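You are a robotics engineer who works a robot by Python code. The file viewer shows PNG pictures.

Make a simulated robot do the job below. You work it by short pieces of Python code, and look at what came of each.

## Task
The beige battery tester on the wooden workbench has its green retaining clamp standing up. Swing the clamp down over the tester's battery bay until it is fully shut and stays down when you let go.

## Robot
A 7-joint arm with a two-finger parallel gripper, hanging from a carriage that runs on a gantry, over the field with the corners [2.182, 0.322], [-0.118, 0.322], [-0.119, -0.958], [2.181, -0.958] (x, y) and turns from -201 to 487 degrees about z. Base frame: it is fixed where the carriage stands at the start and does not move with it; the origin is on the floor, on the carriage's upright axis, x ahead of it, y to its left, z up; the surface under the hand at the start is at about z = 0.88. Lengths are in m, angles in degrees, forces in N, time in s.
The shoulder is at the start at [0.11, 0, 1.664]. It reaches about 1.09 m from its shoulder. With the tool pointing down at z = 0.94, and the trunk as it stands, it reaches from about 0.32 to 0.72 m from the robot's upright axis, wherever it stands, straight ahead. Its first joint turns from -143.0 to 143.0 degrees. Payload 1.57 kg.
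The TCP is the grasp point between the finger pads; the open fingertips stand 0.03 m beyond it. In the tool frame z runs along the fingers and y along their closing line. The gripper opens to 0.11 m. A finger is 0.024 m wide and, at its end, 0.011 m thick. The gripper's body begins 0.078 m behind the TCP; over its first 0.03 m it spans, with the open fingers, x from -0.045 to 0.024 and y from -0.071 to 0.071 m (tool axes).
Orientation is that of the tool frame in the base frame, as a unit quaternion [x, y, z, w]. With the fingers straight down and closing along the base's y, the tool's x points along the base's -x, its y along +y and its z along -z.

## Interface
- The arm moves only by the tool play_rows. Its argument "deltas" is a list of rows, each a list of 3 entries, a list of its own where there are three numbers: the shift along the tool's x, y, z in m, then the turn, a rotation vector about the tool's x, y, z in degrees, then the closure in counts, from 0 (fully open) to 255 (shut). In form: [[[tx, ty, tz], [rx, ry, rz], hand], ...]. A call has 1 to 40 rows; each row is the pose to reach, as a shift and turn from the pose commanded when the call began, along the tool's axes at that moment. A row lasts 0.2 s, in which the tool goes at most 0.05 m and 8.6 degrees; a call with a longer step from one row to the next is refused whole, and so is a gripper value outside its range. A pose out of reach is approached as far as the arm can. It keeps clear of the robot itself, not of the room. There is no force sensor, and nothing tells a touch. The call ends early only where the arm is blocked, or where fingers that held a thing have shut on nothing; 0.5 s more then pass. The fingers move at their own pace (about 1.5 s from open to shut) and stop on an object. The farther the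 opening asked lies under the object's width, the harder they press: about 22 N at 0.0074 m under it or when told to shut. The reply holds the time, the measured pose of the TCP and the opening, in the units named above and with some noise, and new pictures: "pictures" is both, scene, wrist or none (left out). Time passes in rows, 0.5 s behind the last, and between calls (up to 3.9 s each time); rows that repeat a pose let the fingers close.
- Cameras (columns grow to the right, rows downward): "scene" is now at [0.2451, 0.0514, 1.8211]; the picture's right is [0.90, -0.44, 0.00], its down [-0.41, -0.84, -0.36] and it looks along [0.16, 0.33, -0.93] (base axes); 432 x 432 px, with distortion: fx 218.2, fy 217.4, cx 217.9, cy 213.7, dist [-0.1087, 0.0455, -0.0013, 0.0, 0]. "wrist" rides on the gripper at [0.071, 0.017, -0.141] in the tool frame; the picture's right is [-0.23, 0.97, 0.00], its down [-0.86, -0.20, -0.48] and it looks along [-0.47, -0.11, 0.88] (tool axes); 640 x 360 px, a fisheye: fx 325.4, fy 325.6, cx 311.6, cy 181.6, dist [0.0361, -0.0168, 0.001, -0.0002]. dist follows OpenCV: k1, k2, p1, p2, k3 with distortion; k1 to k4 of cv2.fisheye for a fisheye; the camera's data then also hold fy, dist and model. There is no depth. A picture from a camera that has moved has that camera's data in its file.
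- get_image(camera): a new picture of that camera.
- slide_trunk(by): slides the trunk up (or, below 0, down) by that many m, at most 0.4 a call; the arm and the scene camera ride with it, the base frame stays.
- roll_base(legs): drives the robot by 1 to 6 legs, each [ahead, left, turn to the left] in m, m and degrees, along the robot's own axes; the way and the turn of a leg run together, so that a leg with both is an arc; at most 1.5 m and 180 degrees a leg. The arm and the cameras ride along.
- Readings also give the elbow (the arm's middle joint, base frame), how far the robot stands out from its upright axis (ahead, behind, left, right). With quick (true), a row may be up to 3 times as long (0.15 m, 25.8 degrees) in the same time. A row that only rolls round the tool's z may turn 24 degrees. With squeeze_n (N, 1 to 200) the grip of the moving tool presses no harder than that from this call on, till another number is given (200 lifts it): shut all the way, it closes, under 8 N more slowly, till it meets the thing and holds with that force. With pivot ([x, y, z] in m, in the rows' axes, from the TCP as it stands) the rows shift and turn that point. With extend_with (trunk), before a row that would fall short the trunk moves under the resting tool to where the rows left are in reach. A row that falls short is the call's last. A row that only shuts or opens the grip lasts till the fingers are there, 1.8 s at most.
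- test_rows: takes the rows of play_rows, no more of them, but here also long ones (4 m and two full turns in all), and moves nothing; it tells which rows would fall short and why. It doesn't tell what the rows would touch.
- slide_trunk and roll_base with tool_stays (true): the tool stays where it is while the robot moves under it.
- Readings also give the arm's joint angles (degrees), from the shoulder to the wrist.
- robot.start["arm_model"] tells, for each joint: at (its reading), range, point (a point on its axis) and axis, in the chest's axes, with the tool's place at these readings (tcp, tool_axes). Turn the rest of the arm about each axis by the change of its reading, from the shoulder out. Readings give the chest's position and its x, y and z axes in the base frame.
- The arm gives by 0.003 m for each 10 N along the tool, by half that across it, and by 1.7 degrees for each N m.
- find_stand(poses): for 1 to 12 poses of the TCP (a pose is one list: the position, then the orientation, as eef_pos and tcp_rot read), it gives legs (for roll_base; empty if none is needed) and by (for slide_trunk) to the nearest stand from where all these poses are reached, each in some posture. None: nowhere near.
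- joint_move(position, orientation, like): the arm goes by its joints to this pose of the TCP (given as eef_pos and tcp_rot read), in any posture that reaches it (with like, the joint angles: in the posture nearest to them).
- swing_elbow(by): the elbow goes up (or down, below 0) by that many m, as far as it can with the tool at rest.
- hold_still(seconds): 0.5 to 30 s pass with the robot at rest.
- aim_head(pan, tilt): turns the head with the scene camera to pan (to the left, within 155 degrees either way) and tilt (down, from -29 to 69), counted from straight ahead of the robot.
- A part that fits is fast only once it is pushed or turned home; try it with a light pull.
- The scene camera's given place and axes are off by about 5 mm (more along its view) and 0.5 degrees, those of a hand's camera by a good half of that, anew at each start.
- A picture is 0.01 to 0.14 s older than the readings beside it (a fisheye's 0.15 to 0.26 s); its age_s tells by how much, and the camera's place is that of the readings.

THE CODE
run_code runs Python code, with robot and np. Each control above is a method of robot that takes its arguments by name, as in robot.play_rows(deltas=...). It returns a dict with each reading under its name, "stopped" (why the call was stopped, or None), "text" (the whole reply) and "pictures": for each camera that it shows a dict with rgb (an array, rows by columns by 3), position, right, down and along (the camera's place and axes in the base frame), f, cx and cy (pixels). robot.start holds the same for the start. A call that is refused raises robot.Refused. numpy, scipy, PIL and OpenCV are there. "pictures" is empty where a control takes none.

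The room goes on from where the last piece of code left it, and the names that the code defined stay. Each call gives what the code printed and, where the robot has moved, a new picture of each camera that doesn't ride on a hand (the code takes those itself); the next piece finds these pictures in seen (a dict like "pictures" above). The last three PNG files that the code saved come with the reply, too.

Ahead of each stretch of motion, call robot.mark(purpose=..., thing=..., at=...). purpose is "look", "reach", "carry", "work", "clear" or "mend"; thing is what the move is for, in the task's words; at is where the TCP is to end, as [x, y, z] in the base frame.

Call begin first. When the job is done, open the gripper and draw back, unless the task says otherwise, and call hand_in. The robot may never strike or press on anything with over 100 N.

Request:
begin()

```text
The code runs in /workdir/runs/start0.
t: 0.0
eef_pos: [0.4395, 0.4859, 1.0002]
tcp_rot: [0.0, 1.0, 0.0, 0.001]
grip_width: 0.1102
joint angles: [-20.5, 15.6, -24.0, 9.4, -30.7, -31.6, 56.8]
elbow: [0.3196, 0.3055, 1.3058]
trunk travel left (down, up): [-0.517, 0.078]
robot x, y, heading: [-0.0007, -0.001, 0.1]
stands out: [0.505, 0.14, 0.557, 0.1]
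chest position: [0.0005, -0.0005, 1.5791]
chest axes: [[1.0, 0.0, 0.0], [0.0, 1.0, 0.0], [0.0, 0.0, 1.0]]
head pan, tilt: [64.0, 68.8]
at 0 s; pictures: scene
```

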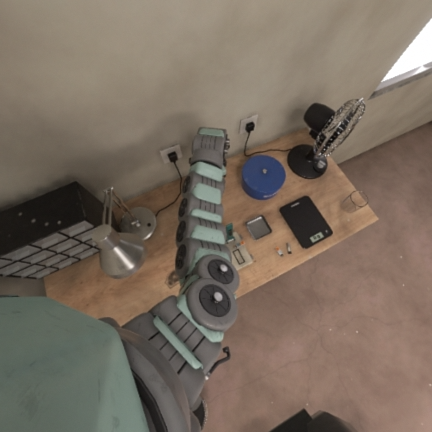

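```python
from PIL import Image
import cv2
print({k:v for k,v in robot.start.items() if k not in('pictures',)})
def save(p,name,scale=1,crop=None):
    im=Image.fromarray(p['rgb'])
    if crop: im=im.crop(crop)
    im=im.resize((int(im.width*scale),int(im.height*scale)),Image.LANCZOS); im.save(name)
s=robot.get_image(camera='scene'); w=robot.get_image(camera='wrist')
s0=s['pictures']['scene']; w0=w['pictures']['wrist']
for p in (s0,w0): print({k:v for k,v in p.items() if k!='rgb'})
save(s0,'s.png',6,(170,170,320,320)); save(w0,'w.png',2)
```

```text
{'stopped': None, 'text': 't: 0.0\neef_pos: [0.4395, 0.4859, 1.0002]\ntcp_rot: [0.0, 1.0, 0.0, 0.001]\ngrip_width: 0.1102\njoint angles: [-20.5, 15.6, -24.0, 9.4, -30.7, -31.6, 56.8]\nelbow: [0.3196, 0.3055, 1.3058]\ntrunk travel left (down, up): [-0.517, 0.078]\nrobot x, y, heading: [-0.0007, -0.001, 0.1]\nstands out: [0.505, 0.14, 0.557, 0.1]\nchest position: [0.0005, -0.0005, 1.5791]\nchest axes: [[1.0, 0.0, 0.0], [0.0, 1.0, 0.0], [0.0, 0.0, 1.0]]\nhead pan, tilt: [64.0, 68.8]', 't': 0.0, 'eef_pos': [0.4395, 0.4859, 1.0002], 'tcp_rot': [0.0, 1.0, 0.0, 0.001], 'grip_width': 0.1102, 'joint angles': [-20.5, 15.6, -24.0, 9.4, -30.7, -31.6, 56.8], 'elbow': [0.3196, 0.3055, 1.3058], 'trunk travel left (down, up)': [-0.517, 0.078], 'robot x, y, heading': [-0.0007, -0.001, 0.1], 'stands out': [0.505, 0.14, 0.557, 0.1], 'chest position': [0.0005, -0.0005, 1.5791], 'chest axes': [[1.0, 0.0, 0.0], [0.0, 1.0, 0.0], [0.0, 0.0, 1.0]], 'head pan, tilt': [64.0, 68.8], 'arm_model': {'at': [-20.52, 15.59, -24.05, 9.43, -30.72, -31.61, 56.78], 'range': [[-141.0, 141.0], [-24.0, 37.0], [-36.0, 36.0], [-17.0, 37.0], [-164.0, 164.0], [-39.0, 39.0], [-172.0, 172.0]], 'point': [[0.11, 0.0, 0.085], [0.158, 0.018, -0.1185], [0.2337, 0.0747, -0.2038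], [0.3223, 0.3053, -0.2719], [0.3579, 0.3595, -0.2664], [0.4407, 0.486, -0.3464], [0.4407, 0.486, -0.4064]], 'axis': [[0.0, 0.0, -1.0], [1.0518, -2.8096, 0.0], [-1.2829, -0.4803, -1.4572], [2.968, -1.7417, -2.0389], [0.5465, 0.8332, 0.0838], [2.5087, -1.6452, -0.0022], [-0.0008, 0.0001, -1.0]], 'slides': [False, False, False, False, False, False, False], 'tcp': [0.4405, 0.486, -0.5794], 'tool_axes': [[-1.0, 0.0006, 0.0008], [0.0006, 1.0, 0.0001], [-0.0008, 0.0001, -1.0]]}}
{'position': array([0.2451, 0.0514, 1.8211]), 'right': array([ 0.8985, -0.439 ,  0.    ]), 'down': array([-0.4091, -0.8374, -0.3624]), 'along': array([ 0.1591,  0.3256, -0.932 ]), 'f': 218.2, 'cx': 217.9, 'cy': 213.7, 'fy': 217.4, 'dist': array([-0.1087,  0.0455, -0.0013,  0.    ,  0.    ]), 'model': 'radial', 'age_s': 0.03}
{'position': array([0.3696, 0.5025, 1.1398]), 'right': array([ 2.275e-01,  9.738e-01, -8.000e-04]), 'down': array([ 0.8555, -0.1995,  0.4778]), 'along': array([ 0.4651, -0.1094, -0.8785]), 'f': 325.4, 'cx': 311.6, 'cy': 181.6, 'fy': 325.6, 'dist': array([ 0.0361, -0.0168,  0.001 , -0.0002]), 'model': 'fisheye', 'age_s': 0.181}
at 0 s; pictures: s.png, w.png
```

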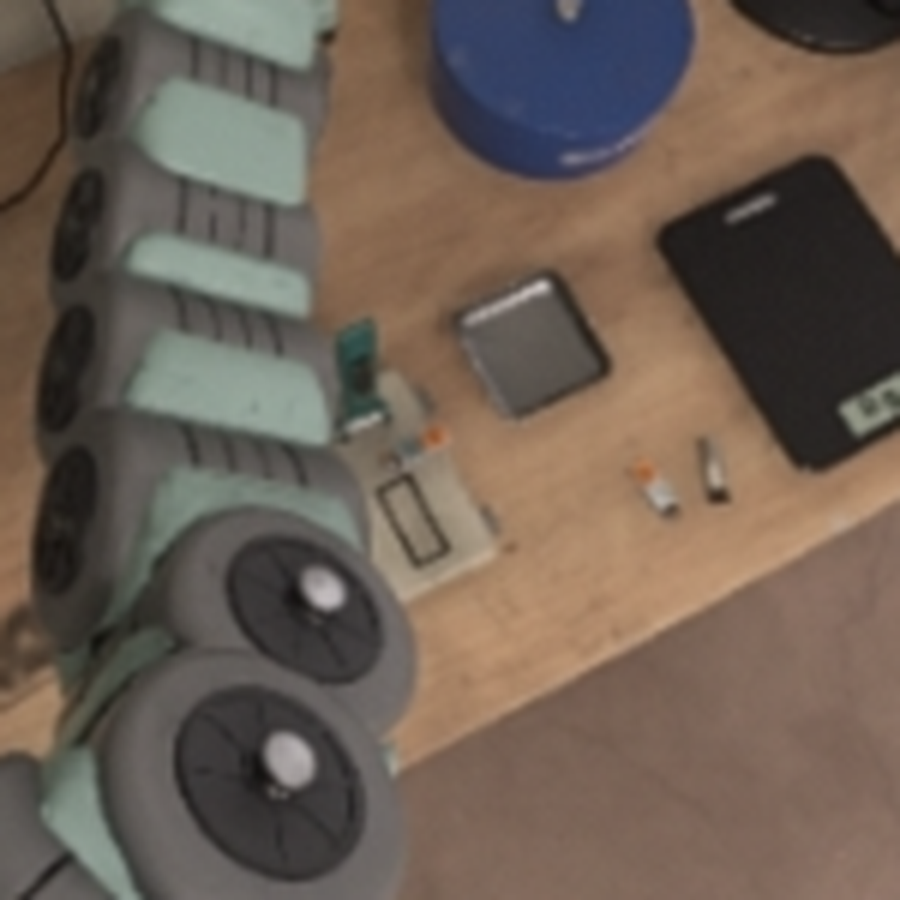

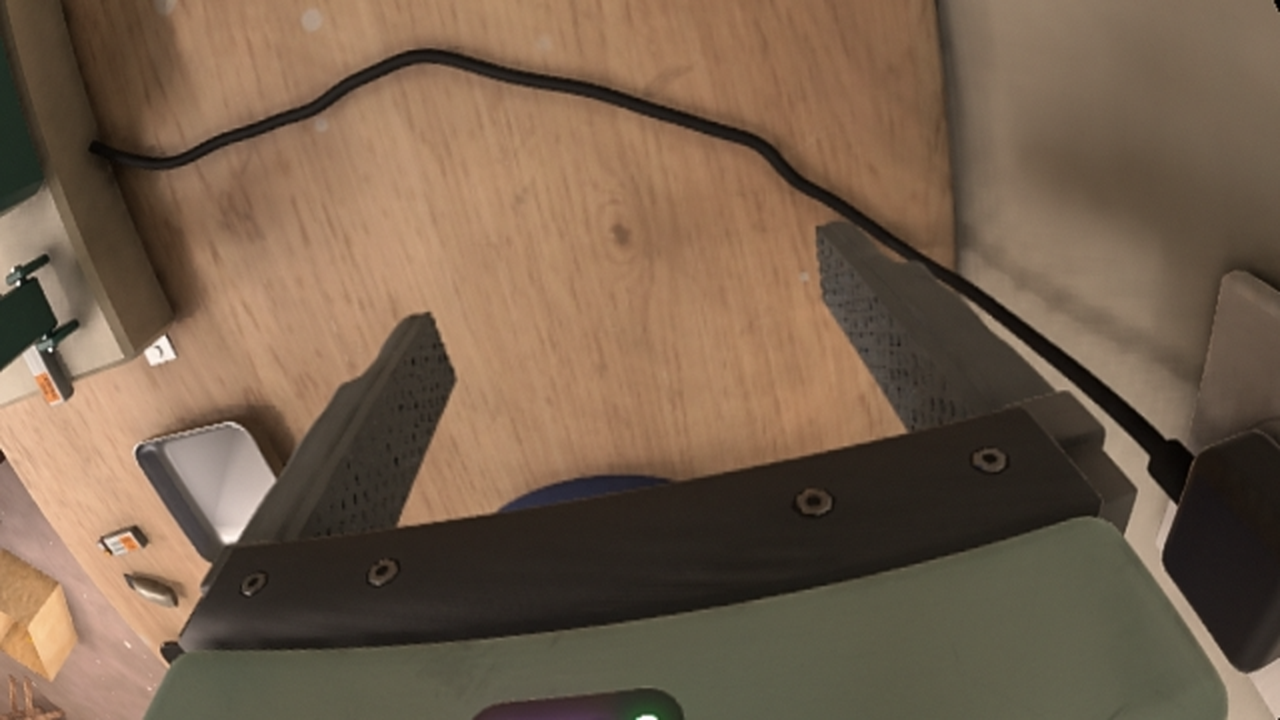

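```python
from scipy.spatial.transform import Rotation as R
def KD(p):
    return np.array([[p['f'],0,p['cx']],[0,p['fy'],p['cy']],[0,0,1.]]),np.array(p['dist'],float)
def Rm(p): return np.stack([p['right'],p['down'],p['along']],1)
def ray(p,u,v):
    K,D=KD(p); a=np.array([[[u,v]]],float)
    n=(cv2.fisheye.undistortPoints(a,K,D) if p['model']=='fisheye' else cv2.undistortPoints(a,K,D))[0,0]
    d=Rm(p)@np.array([n[0],n[1],1]); return d/np.linalg.norm(d)
def onz(p,u,v,z):
    d=ray(p,u,v); return p['position']+d*(z-p['position'][2])/d[2]
def proj(p,X):
    K,D=KD(p); c=(np.atleast_2d(X)-p['position'])@Rm(p)
    if p['model']=='fisheye': return cv2.fisheye.projectPoints(c[:,None,:],np.zeros(3),np.zeros(3),K,D)[0][:,0]
    return cv2.projectPoints(c,np.zeros(3),np.zeros(3),K,D)[0][:,0]
def tri(obs):
    A=np.zeros((3,3));b=np.zeros(3)
    for p,u,v in obs:
        d=ray(p,u,v);M=np.eye(3)-np.outer(d,d);A+=M;b+=M@p['position']
    X=np.linalg.solve(A,b)
    return X,[np.round(proj(p,X)[0]-[u,v],1) for p,u,v in obs]
np.set_printoptions(precision=4,suppress=True)
def S(x,y): return (170+x/6-.5,170+y/6-.5)
print('batt',tri([(s0,*S(440,436)),(w0,55/2,395/2)]))
print('hinge',tri([(s0,*S(385,415)),(w0,50/2,340/2)]))
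print('tray corner',tri([(s0,*S(512,412)),(w0,140/2,445/2)]))
print('batt2',tri([(s0,*S(655,488)),(w0,122/2,542/2)]))
for n,x,y in [('top',357,325),('hinge',365,425),('FR',497,545),('FL',400,590),('BR',400,372),('bay0',395,482),('bay1',432,560)]:
    print(n,[onz(s0,*S(x,y),z) for z in (0.88,0.92,1.0)])
save(s0,'s.png',12,(210,210,280,280)); save(w0,'w.png',5,(0,0,160,250)); save(s0,'s2.png',2.5)
```

```text
batt (array([0.4326, 0.2006, 0.9355]), [array([-0.2,  0.1]), array([0.3, 0.8])])
hinge (array([0.4045, 0.2295, 0.9423]), [array([-0.1,  0. ]), array([0.1, 0.4])])
tray corner (array([0.4911, 0.1982, 0.9006]), [array([-0.9,  0.7]), array([1.8, 4.1])])
batt2 (array([0.5624, 0.1042, 0.8899]), [array([-0.4,  0.4]), array([0.8, 1.5])])
top [array([0.4297, 0.3141, 0.88  ]), array([0.4218, 0.303 , 0.92  ]), array([0.4062, 0.2806, 1.    ])]
hinge [array([0.3995, 0.2419, 0.88  ]), array([0.3929, 0.2338, 0.92  ]), array([0.3798, 0.2176, 1.    ])]
FR [array([0.444 , 0.1209, 0.88  ]), array([0.4355, 0.1179, 0.92  ]), array([0.4186, 0.112 , 1.    ])]
FL [array([0.3667, 0.1234, 0.88  ]), array([0.3615, 0.1203, 0.92  ]), array([0.3512, 0.1142, 1.    ])]
BR [array([0.4417, 0.2668, 0.88  ]), array([0.4333, 0.2576, 0.92  ]), array([0.4166, 0.2393, 1.    ])]
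bay0 [array([0.3996, 0.1942, 0.88  ]), array([0.393 , 0.1881, 0.92  ]), array([0.3799, 0.176 , 1.    ])]
bay1 [array([0.3971, 0.1321, 0.88  ]), array([0.3906, 0.1287, 0.92  ]), array([0.3777, 0.1218, 1.    ])]
at 0 s; pictures: s.png, w.png, s2.png
```

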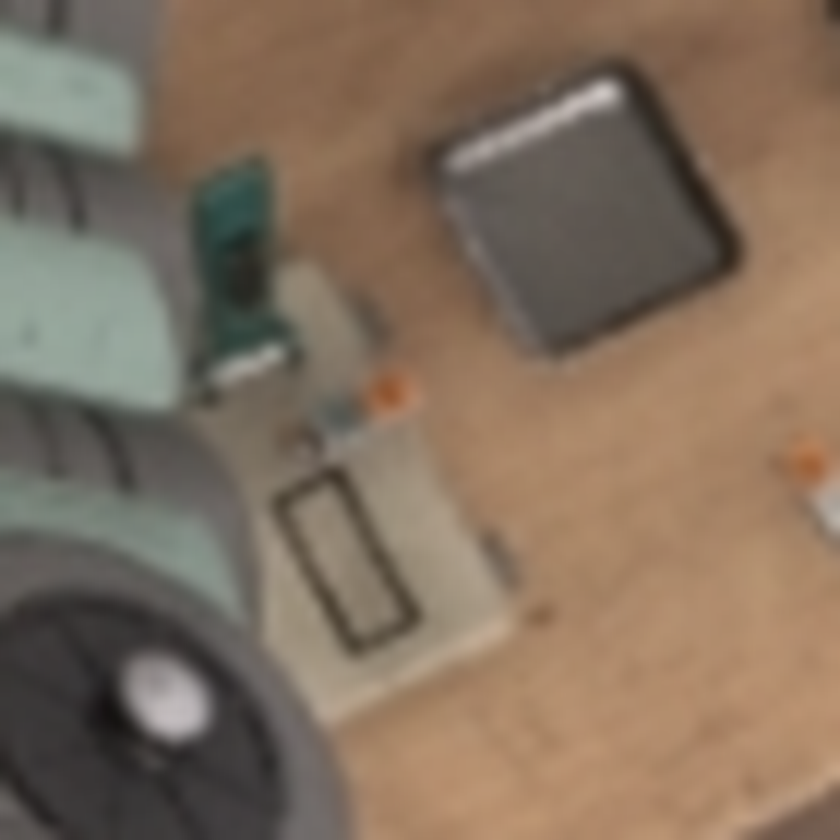

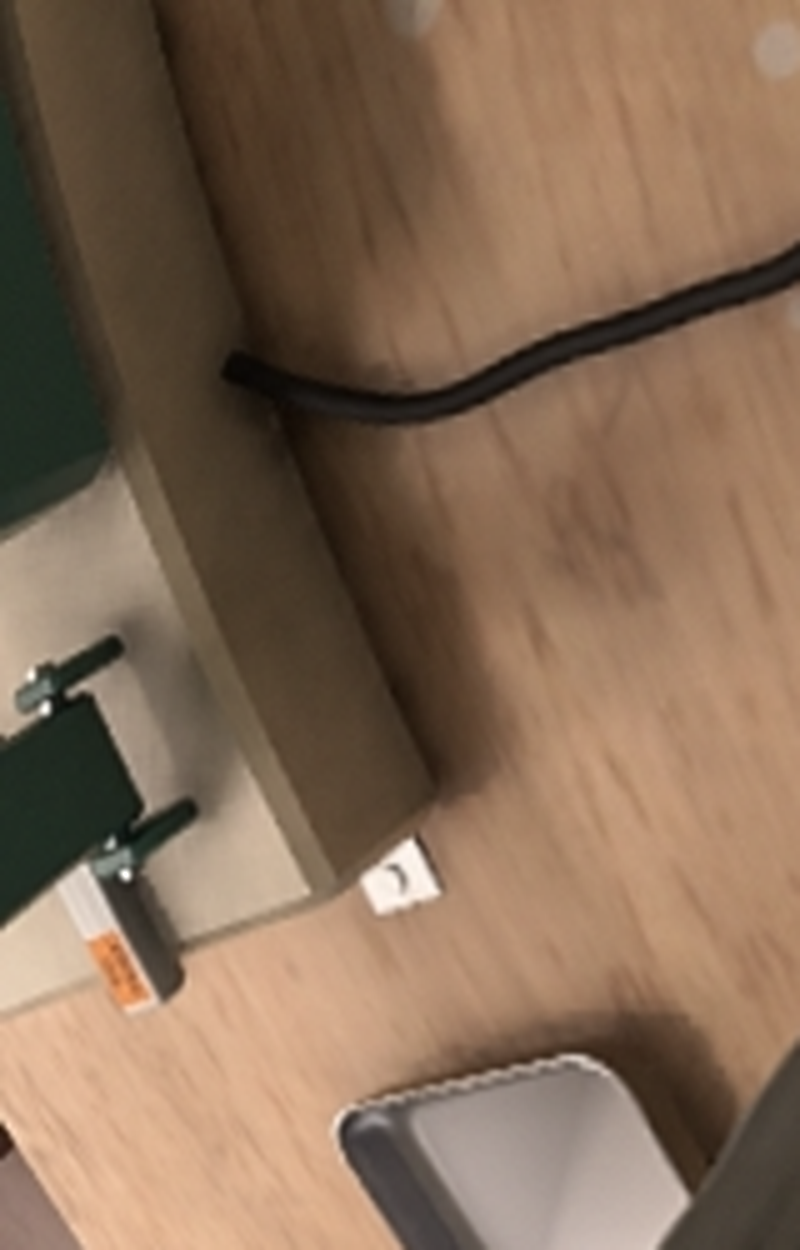

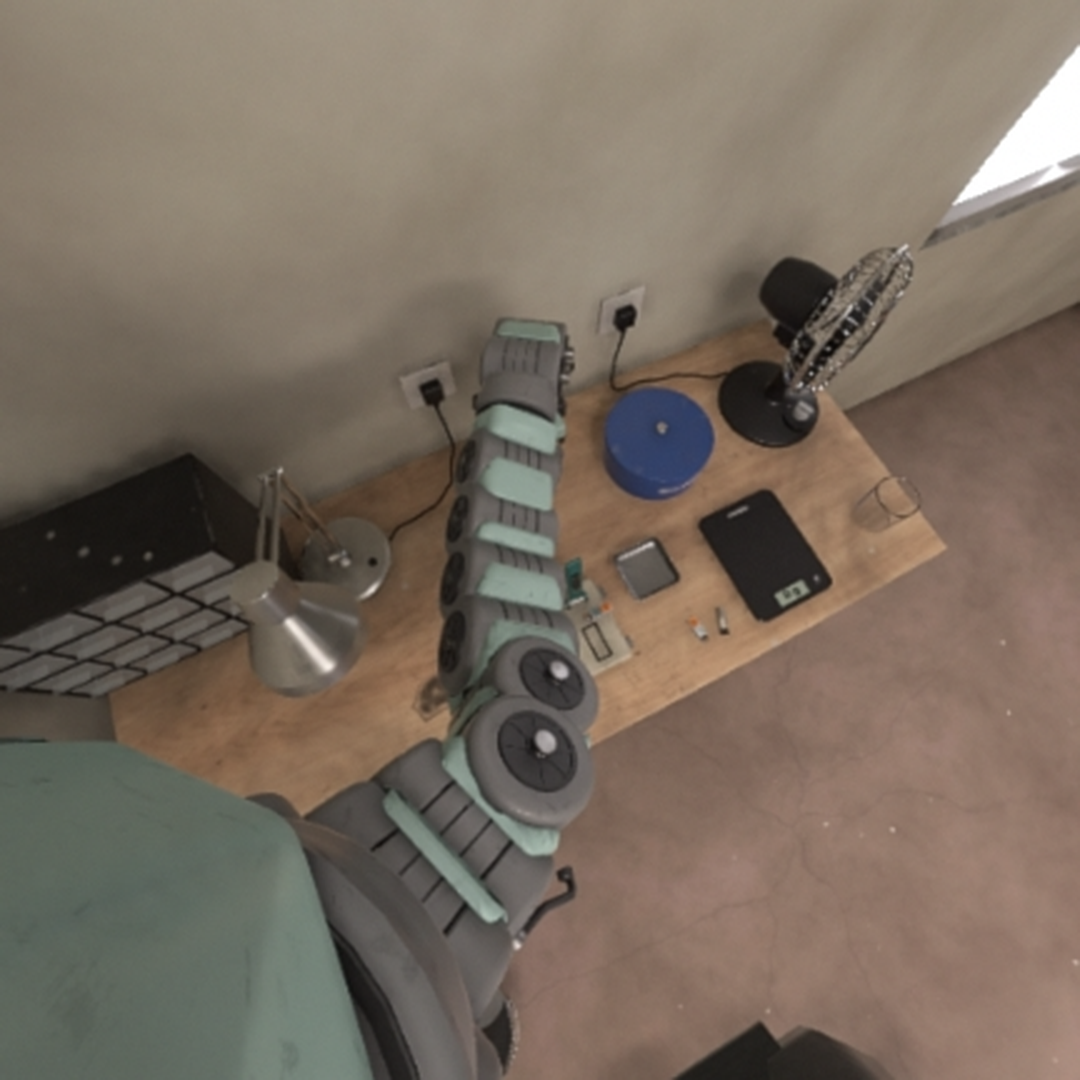

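```python
from scipy.spatial.transform import Slerp
cmd={'p':np.array([0.440,0.486,1.000]),'R':R.from_quat([0,1,0,0]),'g':0}
DOWN=R.from_quat([0,1,0,0])
def rows_of(poses):
    out=[]
    for p,r,g in poses:
        out.append([cmd['R'].inv().apply(np.array(p)-cmd['p']).tolist(),(cmd['R'].inv()*r).as_rotvec(degrees=True).tolist(),int(round(g))])
    return out
def play(poses,**k):
    r=robot.play_rows(deltas=rows_of(poses),**k)
    if r['stopped'] is None:
        cmd.update(p=np.array(poses[-1][0],float),R=poses[-1][1],g=poses[-1][2])
    else:
        cmd.update(p=np.array(r['eef_pos']),R=R.from_quat(r['tcp_rot']),g=poses[-1][2])
    print(r['text']); return r
def test(poses):
    r=robot.test_rows(deltas=rows_of(poses)); print(r['text']); return r
def bez(ctrl,R1,g1,n,start=None,ease=True):
    p0,R0,g0=start if start else (cmd['p'],cmd['R'],cmd['g'])
    P=np.array([p0]+list(ctrl),float); sl=Slerp([0,1],R.concatenate([R0,R1])); out=[]
    for i in range(1,n+1):
        t=i/n
        if ease: t=0.5*t+0.5*(3*t*t-2*t**3)
        t=min(t,1.0)
        Q=P.copy()
        while len(Q)>1: Q=Q[:-1]*(1-t)+Q[1:]*t
        out.append((Q[0],sl(t),g0+(g1-g0)*t))
    return out
path=bez([[0.435,0.42,1.16],[0.42,0.24,1.15]],DOWN,0,12)
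for p in path: print(p[0])
test(path)
```

```text
[0.4395 0.4789 1.016 ]
[0.4387 0.4685 1.0361]
[0.4376 0.4545 1.058 ]
[0.4362 0.4369 1.0799]
[0.4345 0.4158 1.1001]
[0.4325 0.3915 1.1175]
[0.4303 0.3648 1.1312]
[0.428  0.3367 1.141 ]
[0.4257 0.3084 1.147 ]
[0.4235 0.2817 1.1499]
[0.4215 0.2582 1.1506]
[0.42 0.24 1.15]
would fall short: row 7, 8, 9, 10, 11, 12 (row 7: joint 3, 6 at its end (1 is at the shoulder); short by 0.011 m and 1.0 degrees; the last pose is in reach with the trunk moved by 0.05 m; with extend_with the robot looks for a place from which the rows are in reach)
at 0 s; pictures: scene
```

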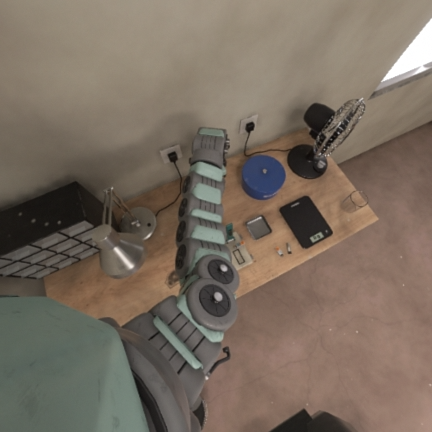

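```python
from scipy.optimize import least_squares
am=robot.start['arm_model']; q0=np.array(am['at']); rng=np.array(am['range'])
def fk(q,chest=np.array([0,0,1.579]),pts=False):
    Rr=np.eye(3);t=np.zeros(3);P=[]
    for i in range(7):
        a=np.array(am['axis'][i]);p=np.array(am['point'][i]);P.append(Rr@p+t+chest)
        Ri=R.from_rotvec(a*np.radians(q[i]-q0[i])).as_matrix()
        t=t+Rr@(p-Ri@p);Rr=Rr@Ri
    out=(Rr@np.array(am['tcp'])+t+chest,R.from_matrix(Rr@np.array(am['tool_axes']).T))
    return out+(np.array(P),) if pts else out
def ik(p,r,chest=np.array([0,0,1.579]),qs=None):
    qs=q0 if qs is None else qs
    def f(q):
        P,Q=fk(q,chest); return np.r_[(P-p)*10,(Q*r.inv()).as_rotvec()*2,0.01*((q-rng.mean(1))/np.ptp(rng,axis=1)*2)**3]
    s=least_squares(f,np.clip(qs,rng[:,0]+.01,rng[:,1]-.01),bounds=(rng[:,0],rng[:,1]))
    P,Q=fk(s.x,chest); return np.round(s.x,1),round(np.linalg.norm(P-p),4),round(np.degrees((Q*r.inv()).magnitude()),1)
def ori(ry=0,rx=0,rz=0): return R.from_euler('y',ry,degrees=True)*R.from_euler('x',rx,degrees=True)*R.from_euler('z',rz,degrees=True)*DOWN
print(ori(20).apply([0,0,1]))
for ch in ([0,0,1.579],[0,0,1.65],[0,-0.2,1.579],[0.1,-0.2,1.579],[0.1,-0.2,1.65]):
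    print(ch)
    for p,r in [([0.46,0.20,1.08],ori()),([0.47,0.20,1.06],ori(20)),([0.43,0.20,0.95],ori(20)),([0.39,0.30,1.08],ori()),([0.39,0.13,0.97],ori()),([0.39,0.13,1.1],ori())]:
        print('  ',p,ik(np.array(p),r,np.array(ch)))
```

```text
[-0.342   0.     -0.9397]
[0, 0, 1.579]
   [0.46, 0.2, 1.08] (array([  5.8,  31.3, -26.6, -16.4,   6.8,  -8.9,  41.3]), np.float64(0.0), np.float64(0.0))
   [0.47, 0.2, 1.06] (array([ 10.3,  28. , -22.1, -10.4,   8. , -20.3,  29.4]), np.float64(0.0), np.float64(0.0))
   [0.43, 0.2, 0.95] (array([  6.4,  22.1, -19.1,  -9.2,  -5.3, -17.2,  35.5]), np.float64(0.0), np.float64(0.0))
   [0.39, 0.3, 1.08] (array([-11.7,  31.2, -26.2, -16. ,   6.2,  -9.5,  58.7]), np.float64(0.0), np.float64(0.0))
   [0.39, 0.13, 0.97] (array([ 24.7,  21.2, -36. , -17. , -49.3,  -9.6,  93.4]), np.float64(0.012), np.float64(6.9))
   [0.39, 0.13, 1.1] (array([ 23.6,  32.6, -36. , -17. ,  20.3, -11.1,  29.9]), np.float64(0.0244), np.float64(7.9))
[0, 0, 1.65]
   [0.46, 0.2, 1.08] (array([  1.2,  26.6, -24.1, -15.5, -20.3,  -7.5,  65.4]), np.float64(0.0), np.float64(0.0))
   [0.47, 0.2, 1.06] (array([  7.3,  24. , -18.9,  -8.3,  -1. , -19.9,  31.5]), np.float64(0.0), np.float64(0.0))
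   [0.43, 0.2, 0.95] (array([  0.5,  18.5, -13.8,  -5.6,  -8.4, -18.3,  31.3]), np.float64(0.0), np.float64(0.0))
   [0.39, 0.3, 1.08] (array([-16.1,  26.6, -23.6, -14.9, -18.2,  -8.1,  79.5]), np.float64(0.0), np.float64(0.0))
   [0.39, 0.13, 0.97] (array([ 45.2,  11. , -36. , -17. , -88.8, -17.7, 106. ]), np.float64(0.0079), np.float64(3.0))
   [0.39, 0.13, 1.1] (array([ 23. ,  26.7, -36. , -17. , -12.5,  -8. ,  60.8]), np.float64(0.0135), np.float64(6.3))
[0, -0.2, 1.579]
   [0.46, 0.2, 1.08] (array([-18.4,  29. , -20.2,  -7.9,  -2.4, -18.7,  60.2]), np.float64(0.0), np.float64(0.0))
   [0.47, 0.2, 1.06] (array([-26.6,  25.4,  -7.8,  -1.7,   9.7, -28.3,  40. ]), np.float64(0.0), np.float64(0.0))
   [0.43, 0.2, 0.95] (array([-32.9,  20.3,  -4.9,   1.2,   8.6, -27.1,  39.6]), np.float64(0.0), np.float64(0.0))
   [0.39, 0.3, 1.08] (array([-27.2,  13.3, -28.9,  17.1, -46.5, -38.8,  47.6]), np.float64(0.0), np.float64(0.0))
   [0.39, 0.13, 0.97] (array([-21.9,  24.5, -19.8, -12.5, -22. ,  -9.6,  79.7]), np.float64(0.0), np.float64(0.0))
   [0.39, 0.13, 1.1] (array([-14.9,  32.4, -25.2, -15.1,   9.7, -11.5,  57.2]), np.float64(0.0), np.float64(0.0))
[0.1, -0.2, 1.579]
   [0.46, 0.2, 1.08] (array([-25. ,  30.5, -23.2, -12.3,   1.5, -14. ,  70.3]), np.float64(0.0), np.float64(0.0))
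   [0.47, 0.2, 1.06] (array([-16.6,  27. , -19.6,  -7.3,  11.8, -21.9,  50.1]), np.float64(0.0), np.float64(0.0))
   [0.43, 0.2, 0.95] (array([-23.9,  21.5, -15.6,  -5.3,   3.8, -19.6,  51.6]), np.float64(0.0), np.float64(0.0))
   [0.39, 0.3, 1.08] (array([-40.1,  29. , -20. ,  -8. ,  -2.3, -18.6,  81.4]), np.float64(0.0), np.float64(0.0))
   [0.39, 0.13, 0.97] (array([-13.5,  21.7, -35.6, -16.1, -56.2,  -9.6, 135.6]), np.float64(0.0), np.float64(0.0))
   [0.39, 0.13, 1.1] (array([-15.9,  33.4, -34. , -17. ,  21.1,  -9.2,  64.7]), np.float64(0.0), np.float64(0.0))
[0.1, -0.2, 1.65]
   [0.46, 0.2, 1.08] (array([-27.7,  26.3, -20.8, -10.7, -11.6, -13.1,  77.7]), np.float64(0.0), np.float64(0.0))
   [0.47, 0.2, 1.06] (array([-21.2,  23.3, -15.7,  -5. ,   5.9, -21.7,  49.1]), np.float64(0.0), np.float64(0.0))
   [0.43, 0.2, 0.95] (array([-35.8,  18.1,  -7.2,  -1.1,   7.3, -21.4,  44.5]), np.float64(0.0), np.float64(0.0))
   [0.39, 0.3, 1.08] (array([-43.6,  25.3, -17.1,  -6.2,  -9.8, -17.9,  82.8]), np.float64(0.0), np.float64(0.0))
   [0.39, 0.13, 0.97] (array([ -8.9,  16. , -32.3, -14.1, -74.1, -13. , 136.3]), np.float64(0.0), np.float64(0.0))
   [0.39, 0.13, 1.1] (array([-24.5,  27.5, -30.3, -17. , -20.4,  -6.5, 104.2]), np.float64(0.0), np.float64(0.0))
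at 0 s; pictures: none, as the robot has not moved
```

```python
path=bez([[0.45,0.47,1.07],[0.47,0.41,1.09]],ori(15),0,6)
r=test(path)
if 'fall short' not in r['text'] or 'none' in r['text'].lower():
    robot.mark(purpose='reach',thing='green retaining clamp',at=[0.47,0.21,1.09])
    r=play(path,pictures='wrist'); w1=robot.get_image(camera='wrist')['pictures']['wrist']; save(w1,'w1.png',2)
```

```text
every row is in reach
t: 1.8
eef_pos: [0.4707, 0.4116, 1.0896]
tcp_rot: [0.0, 0.991, 0.001, -0.131]
grip_width: 0.1102
joint angles: [6.9, 19.6, -32.9, 5.7, -16.3, -35.6, 53.8]
elbow: [0.4156, 0.2347, 1.3839]
joints allow a turn about the tool's z of: [120.0, -230.0]
trunk travel left (down, up): [-0.517, 0.078]
robot x, y, heading: [-0.0007, -0.001, 0.1]
stands out: [0.594, 0.14, 0.482, 0.1]
chest position: [0.0005, -0.0005, 1.5795]
chest axes: [[1.0, 0.0, -0.0001], [0.0, 1.0, 0.0], [0.0001, 0.0, 1.0]]
head pan, tilt: [64.0, 68.8]
at 2 s; pictures: scene, w1.png
```

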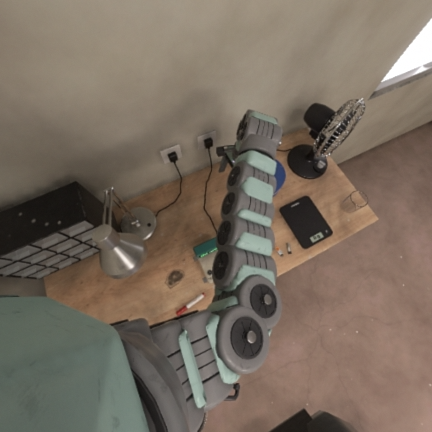

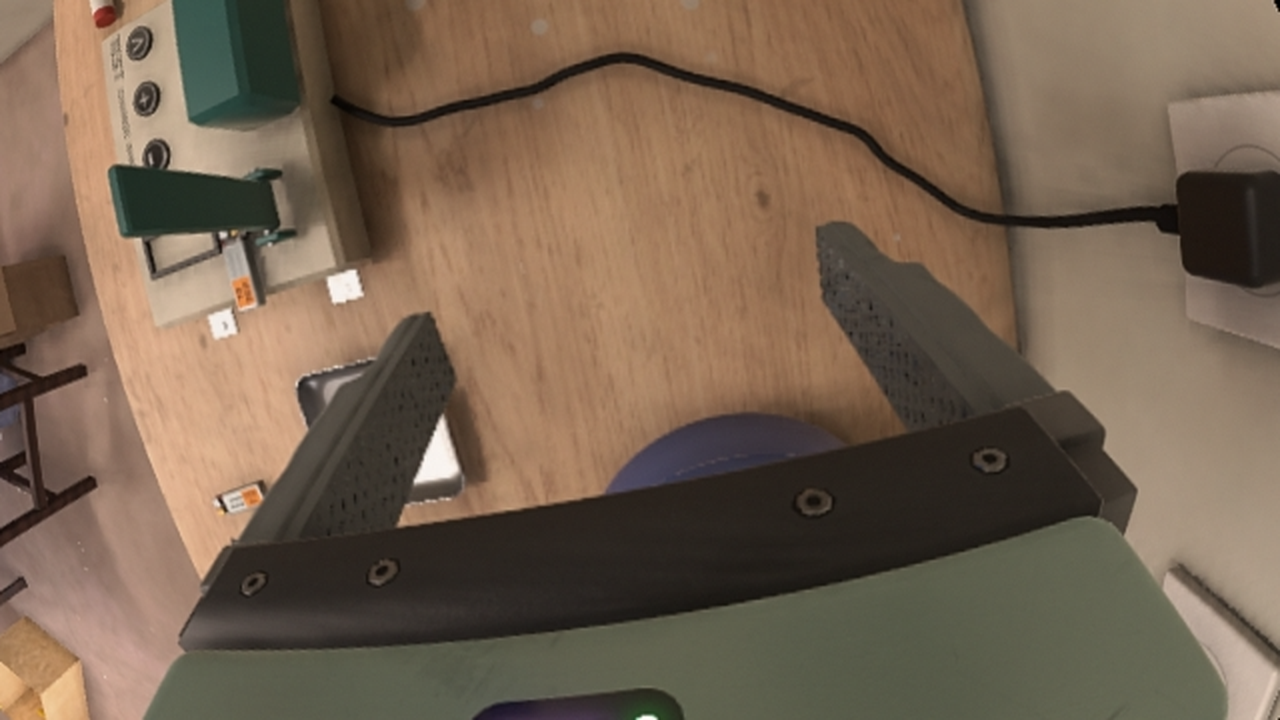

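```python
def S2(x,y): return (210+x/12-.5,210+y/12-.5)
print('topR',tri([(s0,*S2(265,157)),(w1,130/2,237/2)]))
print('topL',tri([(s0,*S2(195,190)),(w1,118/2,166/2)]))
print('batt',tri([(w0,50/2,403/2),(w1,240/2,308/2)]))
robot.mark(purpose='reach',thing='green retaining clamp',at=[0.47,0.19,1.09])
r=robot.roll_base(legs=[[0,-0.22,0]]); print(r['text'])
cmd.update(p=np.array(r['eef_pos']),R=R.from_quat(r['tcp_rot']))
w2=robot.get_image(camera='wrist')['pictures']['wrist']; save(w2,'w2.png',2)
```

```text
topR (array([0.4014, 0.259 , 1.0762]), [array([-0.,  0.]), array([0. , 0.1])])
topL (array([0.3773, 0.2593, 1.0756]), [array([-0.2,  0. ]), array([-0.1,  1.1])])
batt (array([0.4345, 0.1897, 0.9339]), [array([-0.7, -0.5]), array([0.6, 0.6])])
t: 3.6
eef_pos: [0.4708, 0.1909, 1.0897]
tcp_rot: [0.0, 0.991, 0.001, -0.132]
grip_width: 0.1102
joint angles: [6.8, 19.6, -32.8, 5.8, -16.2, -35.7, 53.7]
elbow: [0.4154, 0.0157, 1.3853]
trunk travel left (down, up): [-0.518, 0.077]
robot x, y, heading: [0.0004, -0.2229, -0.2]
stands out: [0.594, 0.14, 0.482, 0.1]
chest position: [0.0007, -0.2201, 1.5787]
chest axes: [[1.0, -0.0001, 0.0], [0.0001, 1.0, 0.0001], [0.0, -0.0001, 1.0]]
head pan, tilt: [64.0, 68.8]
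at 4 s; pictures: scene, w2.png
```

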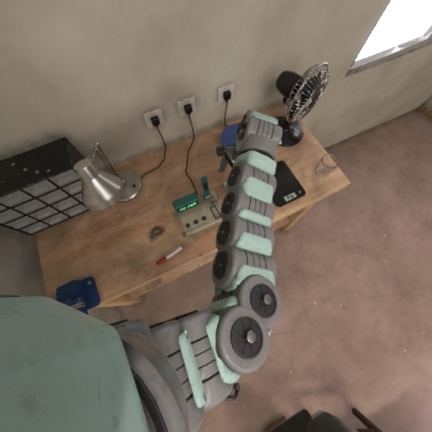

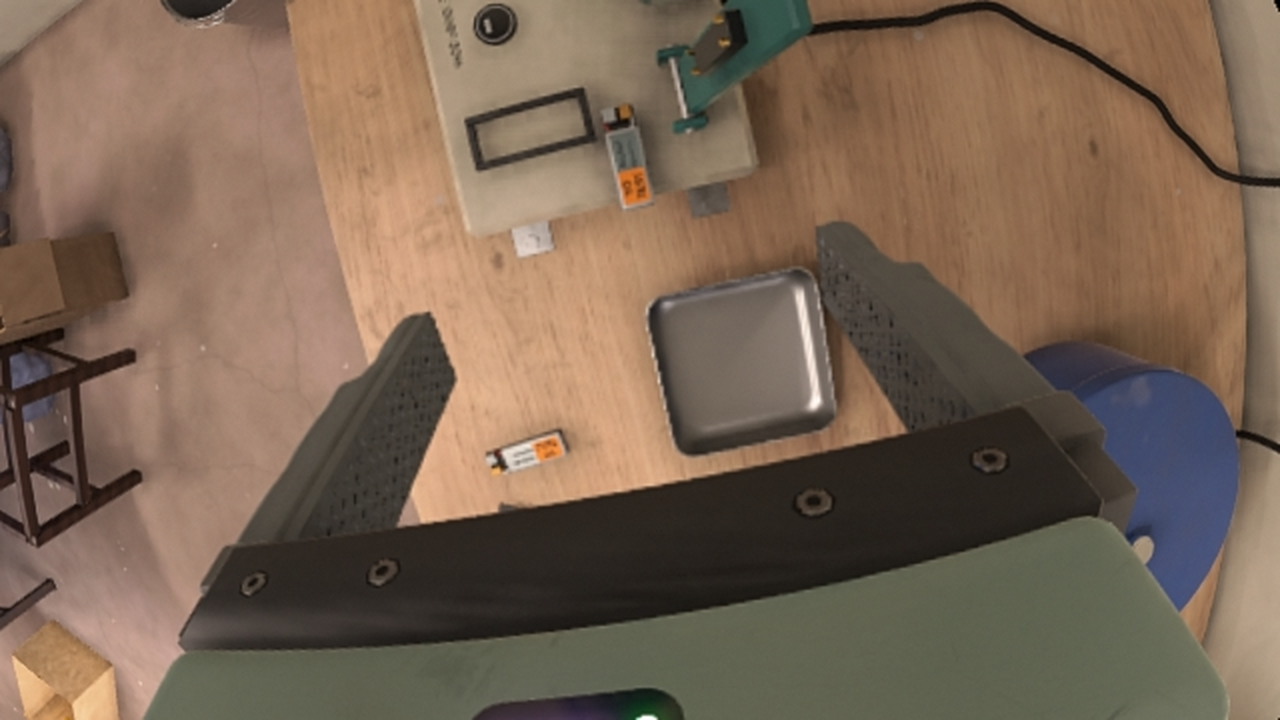

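```python
def avg(cam,n=6):
    ps=[robot.get_image(camera=cam)['pictures'][cam] for _ in range(n)]
    p=dict(ps[-1]); p['rgb']=np.mean([q['rgb'].astype(float) for q in ps],0).round().astype(np.uint8)
    for k in ('position','right','down','along'): p[k]=np.mean([q[k] for q in ps],0)
    return p
w2=avg('wrist'); s2=avg('scene')
print({k:v for k,v in w2.items() if k!='rgb'})
save(w2,'a.png',8,(280,0,420,120)); save(w1,'b.png',8,(40,60,190,180)); save(s2,'c.png',12,(165,168,235,240))
```

```text
{'position': array([0.4379, 0.2069, 1.2445]), 'right': array([ 0.2203,  0.9739, -0.0561]), 'down': array([ 0.9501, -0.2012,  0.2383]), 'along': array([ 0.2208, -0.1058, -0.9696]), 'f': 325.4, 'cx': 311.6, 'cy': 181.6, 'fy': 325.6, 'dist': array([ 0.0361, -0.0168,  0.001 , -0.0002]), 'model': 'fisheye', 'age_s': 0.2}
at 4 s; pictures: a.png, b.png, c.png
```

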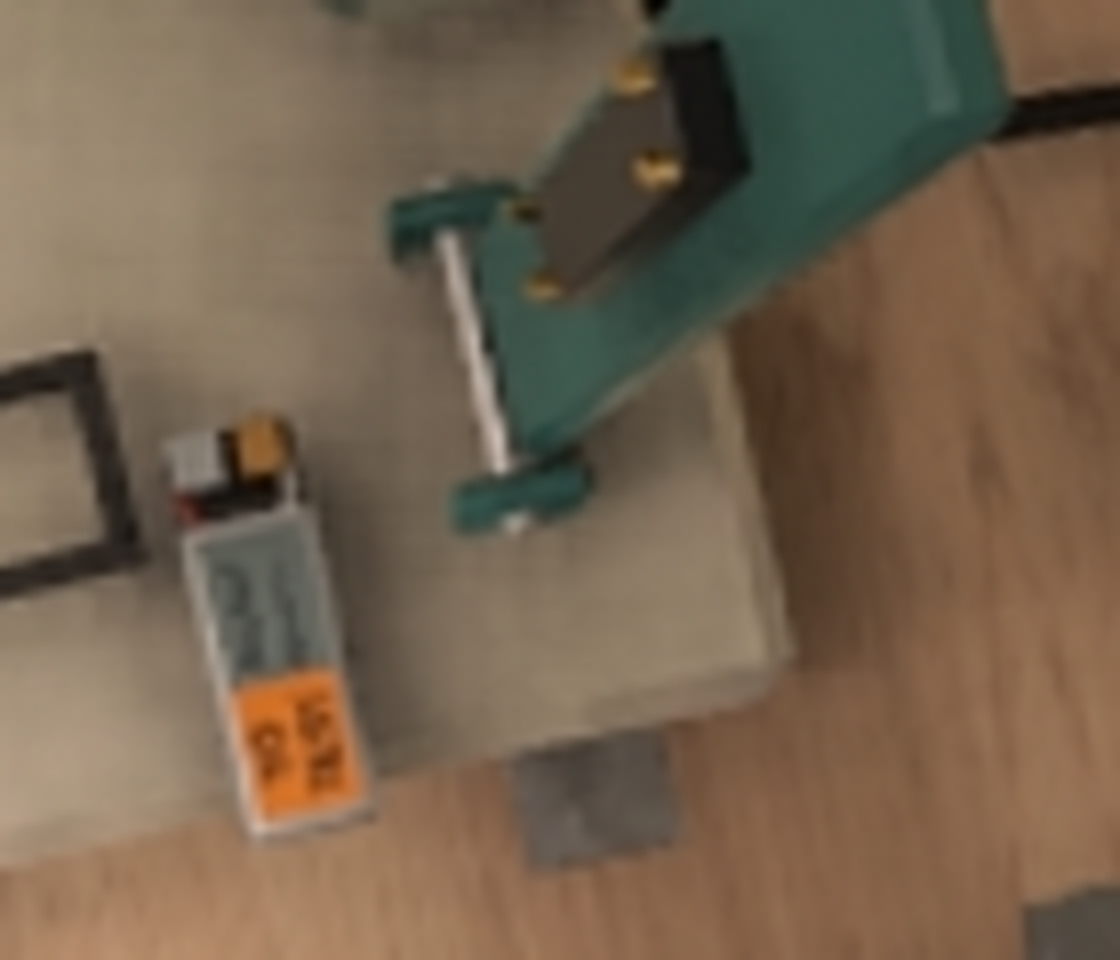

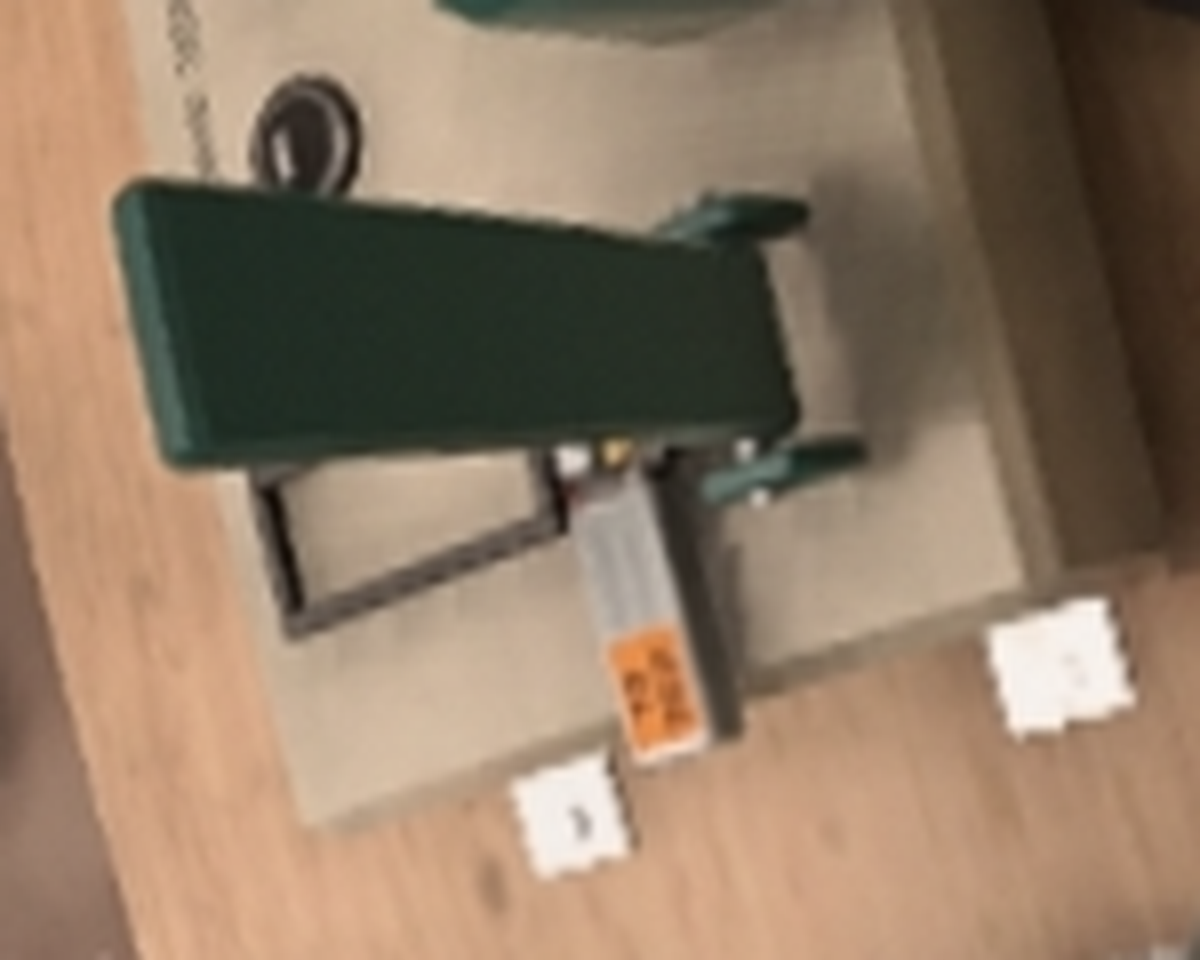

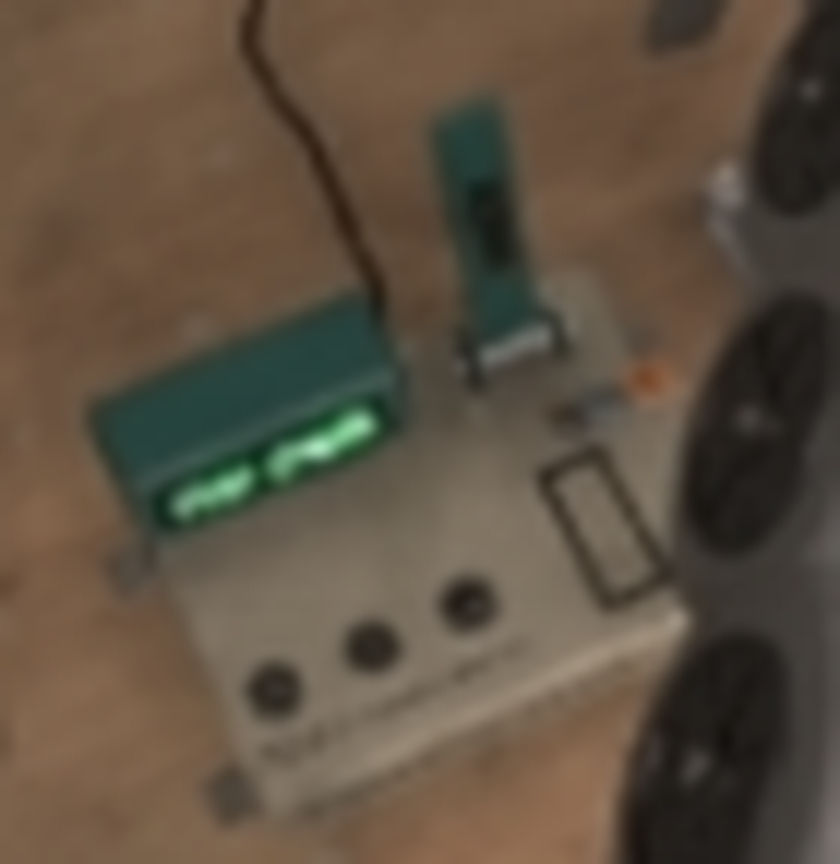

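```python
A=lambda x,y:(w2,280+x/8-.5,y/8-.5)
B=lambda x,y:(w1,40+x/8-.5,60+y/8-.5)
C=lambda x,y:(w0,x/5-.5,y/5-.5)
Dd=lambda x,y:(s2,165+x/12-.5,168+y/12-.5)
W2=lambda x,y:(w2,x/2-.5,y/2-.5)
for n,o in [('bat +x -y top',[A(252,840),B(636,768),C(130,1012)]),
 ('bat +x +y top',[A(375,812),B(710,745),C(162,1000)]),
 ('bat -x -y top',[A(183,535),B(570,503)]),
 ('bat -x +y top',[A(307,505),B(643,478)]),
 ('orange -y',[A(232,687),B(606,643),C(88,942)]),
 ('orange +y',[A(332,667),B(675,622),C(115,930)]),
 ('gold term',[A(260,445),B(617,452)]),
 ('grey term',[A(196,458),B(572,460)]),
 ('pin +x',[A(514,522),B(760,497),C(127,875)]),
 ('pin -x',[A(437,183),C(33,677)]),
 ('bay +x+y',[A(146,562),B(566,530)]),
 ('bay +x-y',[W2(476,171),B(287,640)]),
 ('deck +x-y',[W2(470,232),B(305,822)]),
 ('deck +x+y',[A(772,660),B(1022,585),C(310,893)]),
 ('tab',[W2(533,239),B(572,817)]),
 ('tab2',[A(595,800),B(1060,667),C(400,877)]),
 ('clamp top +x',[A(985,125),B(180,465),Dd(497,95)]),
 ('button',[W2(495,23),B(305,140),Dd(468,603)]),
 ('pad top +x',[A(690,195),Dd(505,180)]),
 ('pad bot +x',[A(560,300),Dd(520,255)]),
 ]:
    print(n,tri(o))
```

```text
bat +x -y top (array([0.4355, 0.1886, 0.9336]), [array([-0.4,  0.3]), array([1.2, 0.1]), array([-1.1, -0. ])])
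bat +x +y top (array([0.4353, 0.2034, 0.9347]), [array([-0.5,  0.2]), array([ 1.2, -0.1]), array([-0.9,  0.3])])
bat -x -y top (array([0.3975, 0.1892, 0.9356]), [array([-0.2, -0.9]), array([0.2, 0.8])])
bat -x +y top (array([0.3978, 0.2041, 0.9373]), [array([-0.1, -0.6]), array([0.2, 0.5])])
orange -y (array([0.4177, 0.1906, 0.9356]), [array([-0.1,  0.5]), array([1.1, 0.3]), array([-1.2, -0.4])])
orange +y (array([0.4178, 0.2027, 0.9355]), [array([-0. ,  0.3]), array([0.6, 0.2]), array([-0.7, -0.3])])
gold term (array([0.3913, 0.2004, 0.9371]), [array([0.3, 1.2]), array([-0.3, -0.9])])
grey term (array([0.3907, 0.1928, 0.9377]), [array([0.2, 0.6]), array([-0.2, -0.5])])
pin +x (array([0.4066, 0.2268, 0.9433]), [array([0.3, 0.5]), array([0.4, 0.6]), array([-0.9, -0.9])])
pin -x (array([0.3664, 0.2271, 0.9434]), [array([0.4, 0.9]), array([-0.6, -0.8])])
bay +x+y (array([0.3997, 0.1839, 0.9314]), [array([-0.1, -0.2]), array([0.1, 0.2])])
bay +x-y (array([0.3994, 0.1232, 0.931 ]), [array([-0. , -0.1]), array([0.1, 0.1])])
deck +x-y (array([0.4272, 0.1114, 0.926 ]), [array([-0.2, -0.7]), array([0.2, 0.6])])
deck +x+y (array([0.427 , 0.2543, 0.9271]), [array([-0.3,  0.1]), array([ 0.9, -0. ]), array([-0.8,  0.2])])
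tab (array([0.4391, 0.1339, 0.8862]), [array([-0. , -0.1]), array([0. , 0.1])])
tab2 (array([0.4401, 0.2333, 0.8839]), [array([0.2, 0.5]), array([1. , 0.8]), array([-1.6, -1.2])])
clamp top +x (array([0.4003, 0.2561, 1.0771]), [array([ 4.6, -0.5]), array([-0.9,  0.8]), array([0.1, 0.5])])
button (array([0.3309, 0.1512, 0.9346]), [array([ 1.8, -0.4]), array([-0.8,  1.3]), array([-0.2,  0.2])])
pad top +x (array([0.3954, 0.2386, 1.0547]), [array([ 1.8, -2.5]), array([0.4, 0.2])])
pad bot +x (array([0.3947, 0.2308, 1.016 ]), [array([ 0.7, -1.2]), array([0.2, 0.1])])
at 4 s; pictures: none, as the robot has not moved
```

```python
def onx(o,x):
    p,u,v=o; d=ray(p,u,v); return p['position']+d*(x-p['position'][0])/d[0]
xc=0.3865
print('pins top',onx(A(645,122),xc),'pins low',onx(A(531,248),xc))
print('pad top front edge',onx(A(675,120),xc),'pad top at plate',onx(A(737,103),xc),'pad low front',onx(A(543,240),xc))
print('lip',onx(A(915,30),xc))
print('back bottom -x',tri([B(763,250),C(92,693)]))
print('back bottom +x',tri([B(802,420),C(143,810)]))
print('pin mid',onx(A(475,352),xc))
for x in (0.399,0.401):
    print(x,'front edge',onx(A(520,440),x),onx(A(945,120),x),'back edge',onx(A(550,445),x),onx(A(1005,115),x),'| B',onx(B(170,462),x),onx(B(215,455),x),onx(B(795,415),x))
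def ortho(p,z,x0=0.34,x1=0.46,y0=0.10,y1=0.27,res=0.00025):
    xs=np.arange(x0,x1,res);ys=np.arange(y1,y0,-res);X,Y=np.meshgrid(xs,ys)
    uv=proj(p,np.stack([X.ravel(),Y.ravel(),np.full(X.size,z)],1)).reshape(*X.shape,2).astype(np.float32)
    return cv2.remap(p['rgb'],uv[...,0],uv[...,1],cv2.INTER_CUBIC)
Image.fromarray(np.hstack([ortho(p,0.926) for p in (w0,w1,w2)])).save('a.png')
def sweep(pa,pb,box):
    out=[]
    for z in np.arange(0.915,0.95,0.0005):
        a=ortho(pa,z,*box).astype(np.float32); b=ortho(pb,z,box[0]-.003,box[1]+.003,box[2],box[3]).astype(np.float32)
        out.append((cv2.matchTemplate(b,a,cv2.TM_CCOEFF_NORMED).max(),z))
    return max(out)
print('label',sweep(w2,w1,(0.41,0.434,0.187,0.204)),sweep(w2,w0,(0.41,0.434,0.187,0.204)))
print('bay',sweep(w2,w1,(0.385,0.405,0.118,0.16)))
def side(p,x,y0=0.19,y1=0.29,z0=0.91,z1=1.09,res=0.00022):
    ys=np.arange(y0,y1,res);zs=np.arange(z1,z0,-res);Y,Z=np.meshgrid(ys,zs)
    uv=proj(p,np.stack([np.full(Y.size,x),Y.ravel(),Z.ravel()],1)).reshape(*Y.shape,2).astype(np.float32)
    return cv2.remap(p['rgb'],uv[...,0],uv[...,1],cv2.INTER_CUBIC)
Image.fromarray(np.hstack([side(p,0.400) for p in (w1,w2)]+[side(w2,0.3935)])).save('b.png')
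```

```text
pins top [0.3865 0.2378 1.0377] pins low [0.3865 0.2305 0.9975]
pad top front edge [0.3865 0.2403 1.0366] pad top at plate [0.3865 0.2452 1.0386] pad low front [0.3865 0.2315 1.    ]
lip [0.3865 0.2571 1.0522]
back bottom -x (array([0.3744, 0.2318, 0.9358]), [array([0.7, 0.8]), array([-0.9, -0.7])])
back bottom +x (array([0.3981, 0.2324, 0.937 ]), [array([0.6, 0.7]), array([-0.8, -0.6])])
pin mid [0.3865 0.2265 0.9468]
0.399 front edge [0.399  0.2283 0.9581] [0.399  0.2516 1.075 ] back edge [0.399  0.2322 0.949 ] [0.399  0.256  1.0738] | B [0.399  0.254  1.0751] [0.399  0.2545 1.0699] [0.399  0.2438 0.9572]
0.401 front edge [0.401  0.2272 0.9729] [0.401  0.2493 1.0837] back edge [0.401  0.2309 0.9642] [0.401  0.2535 1.0826] | B [0.401  0.2629 1.0838] [0.401  0.2634 1.0788] [0.401  0.2532 0.9719]
label (np.float32(0.66248626), np.float64(0.9369999999999976)) (np.float32(0.47151), np.float64(0.9249999999999989))
bay (np.float32(0.92283404), np.float64(0.9299999999999984))
at 4 s; pictures: a.png, b.png
```

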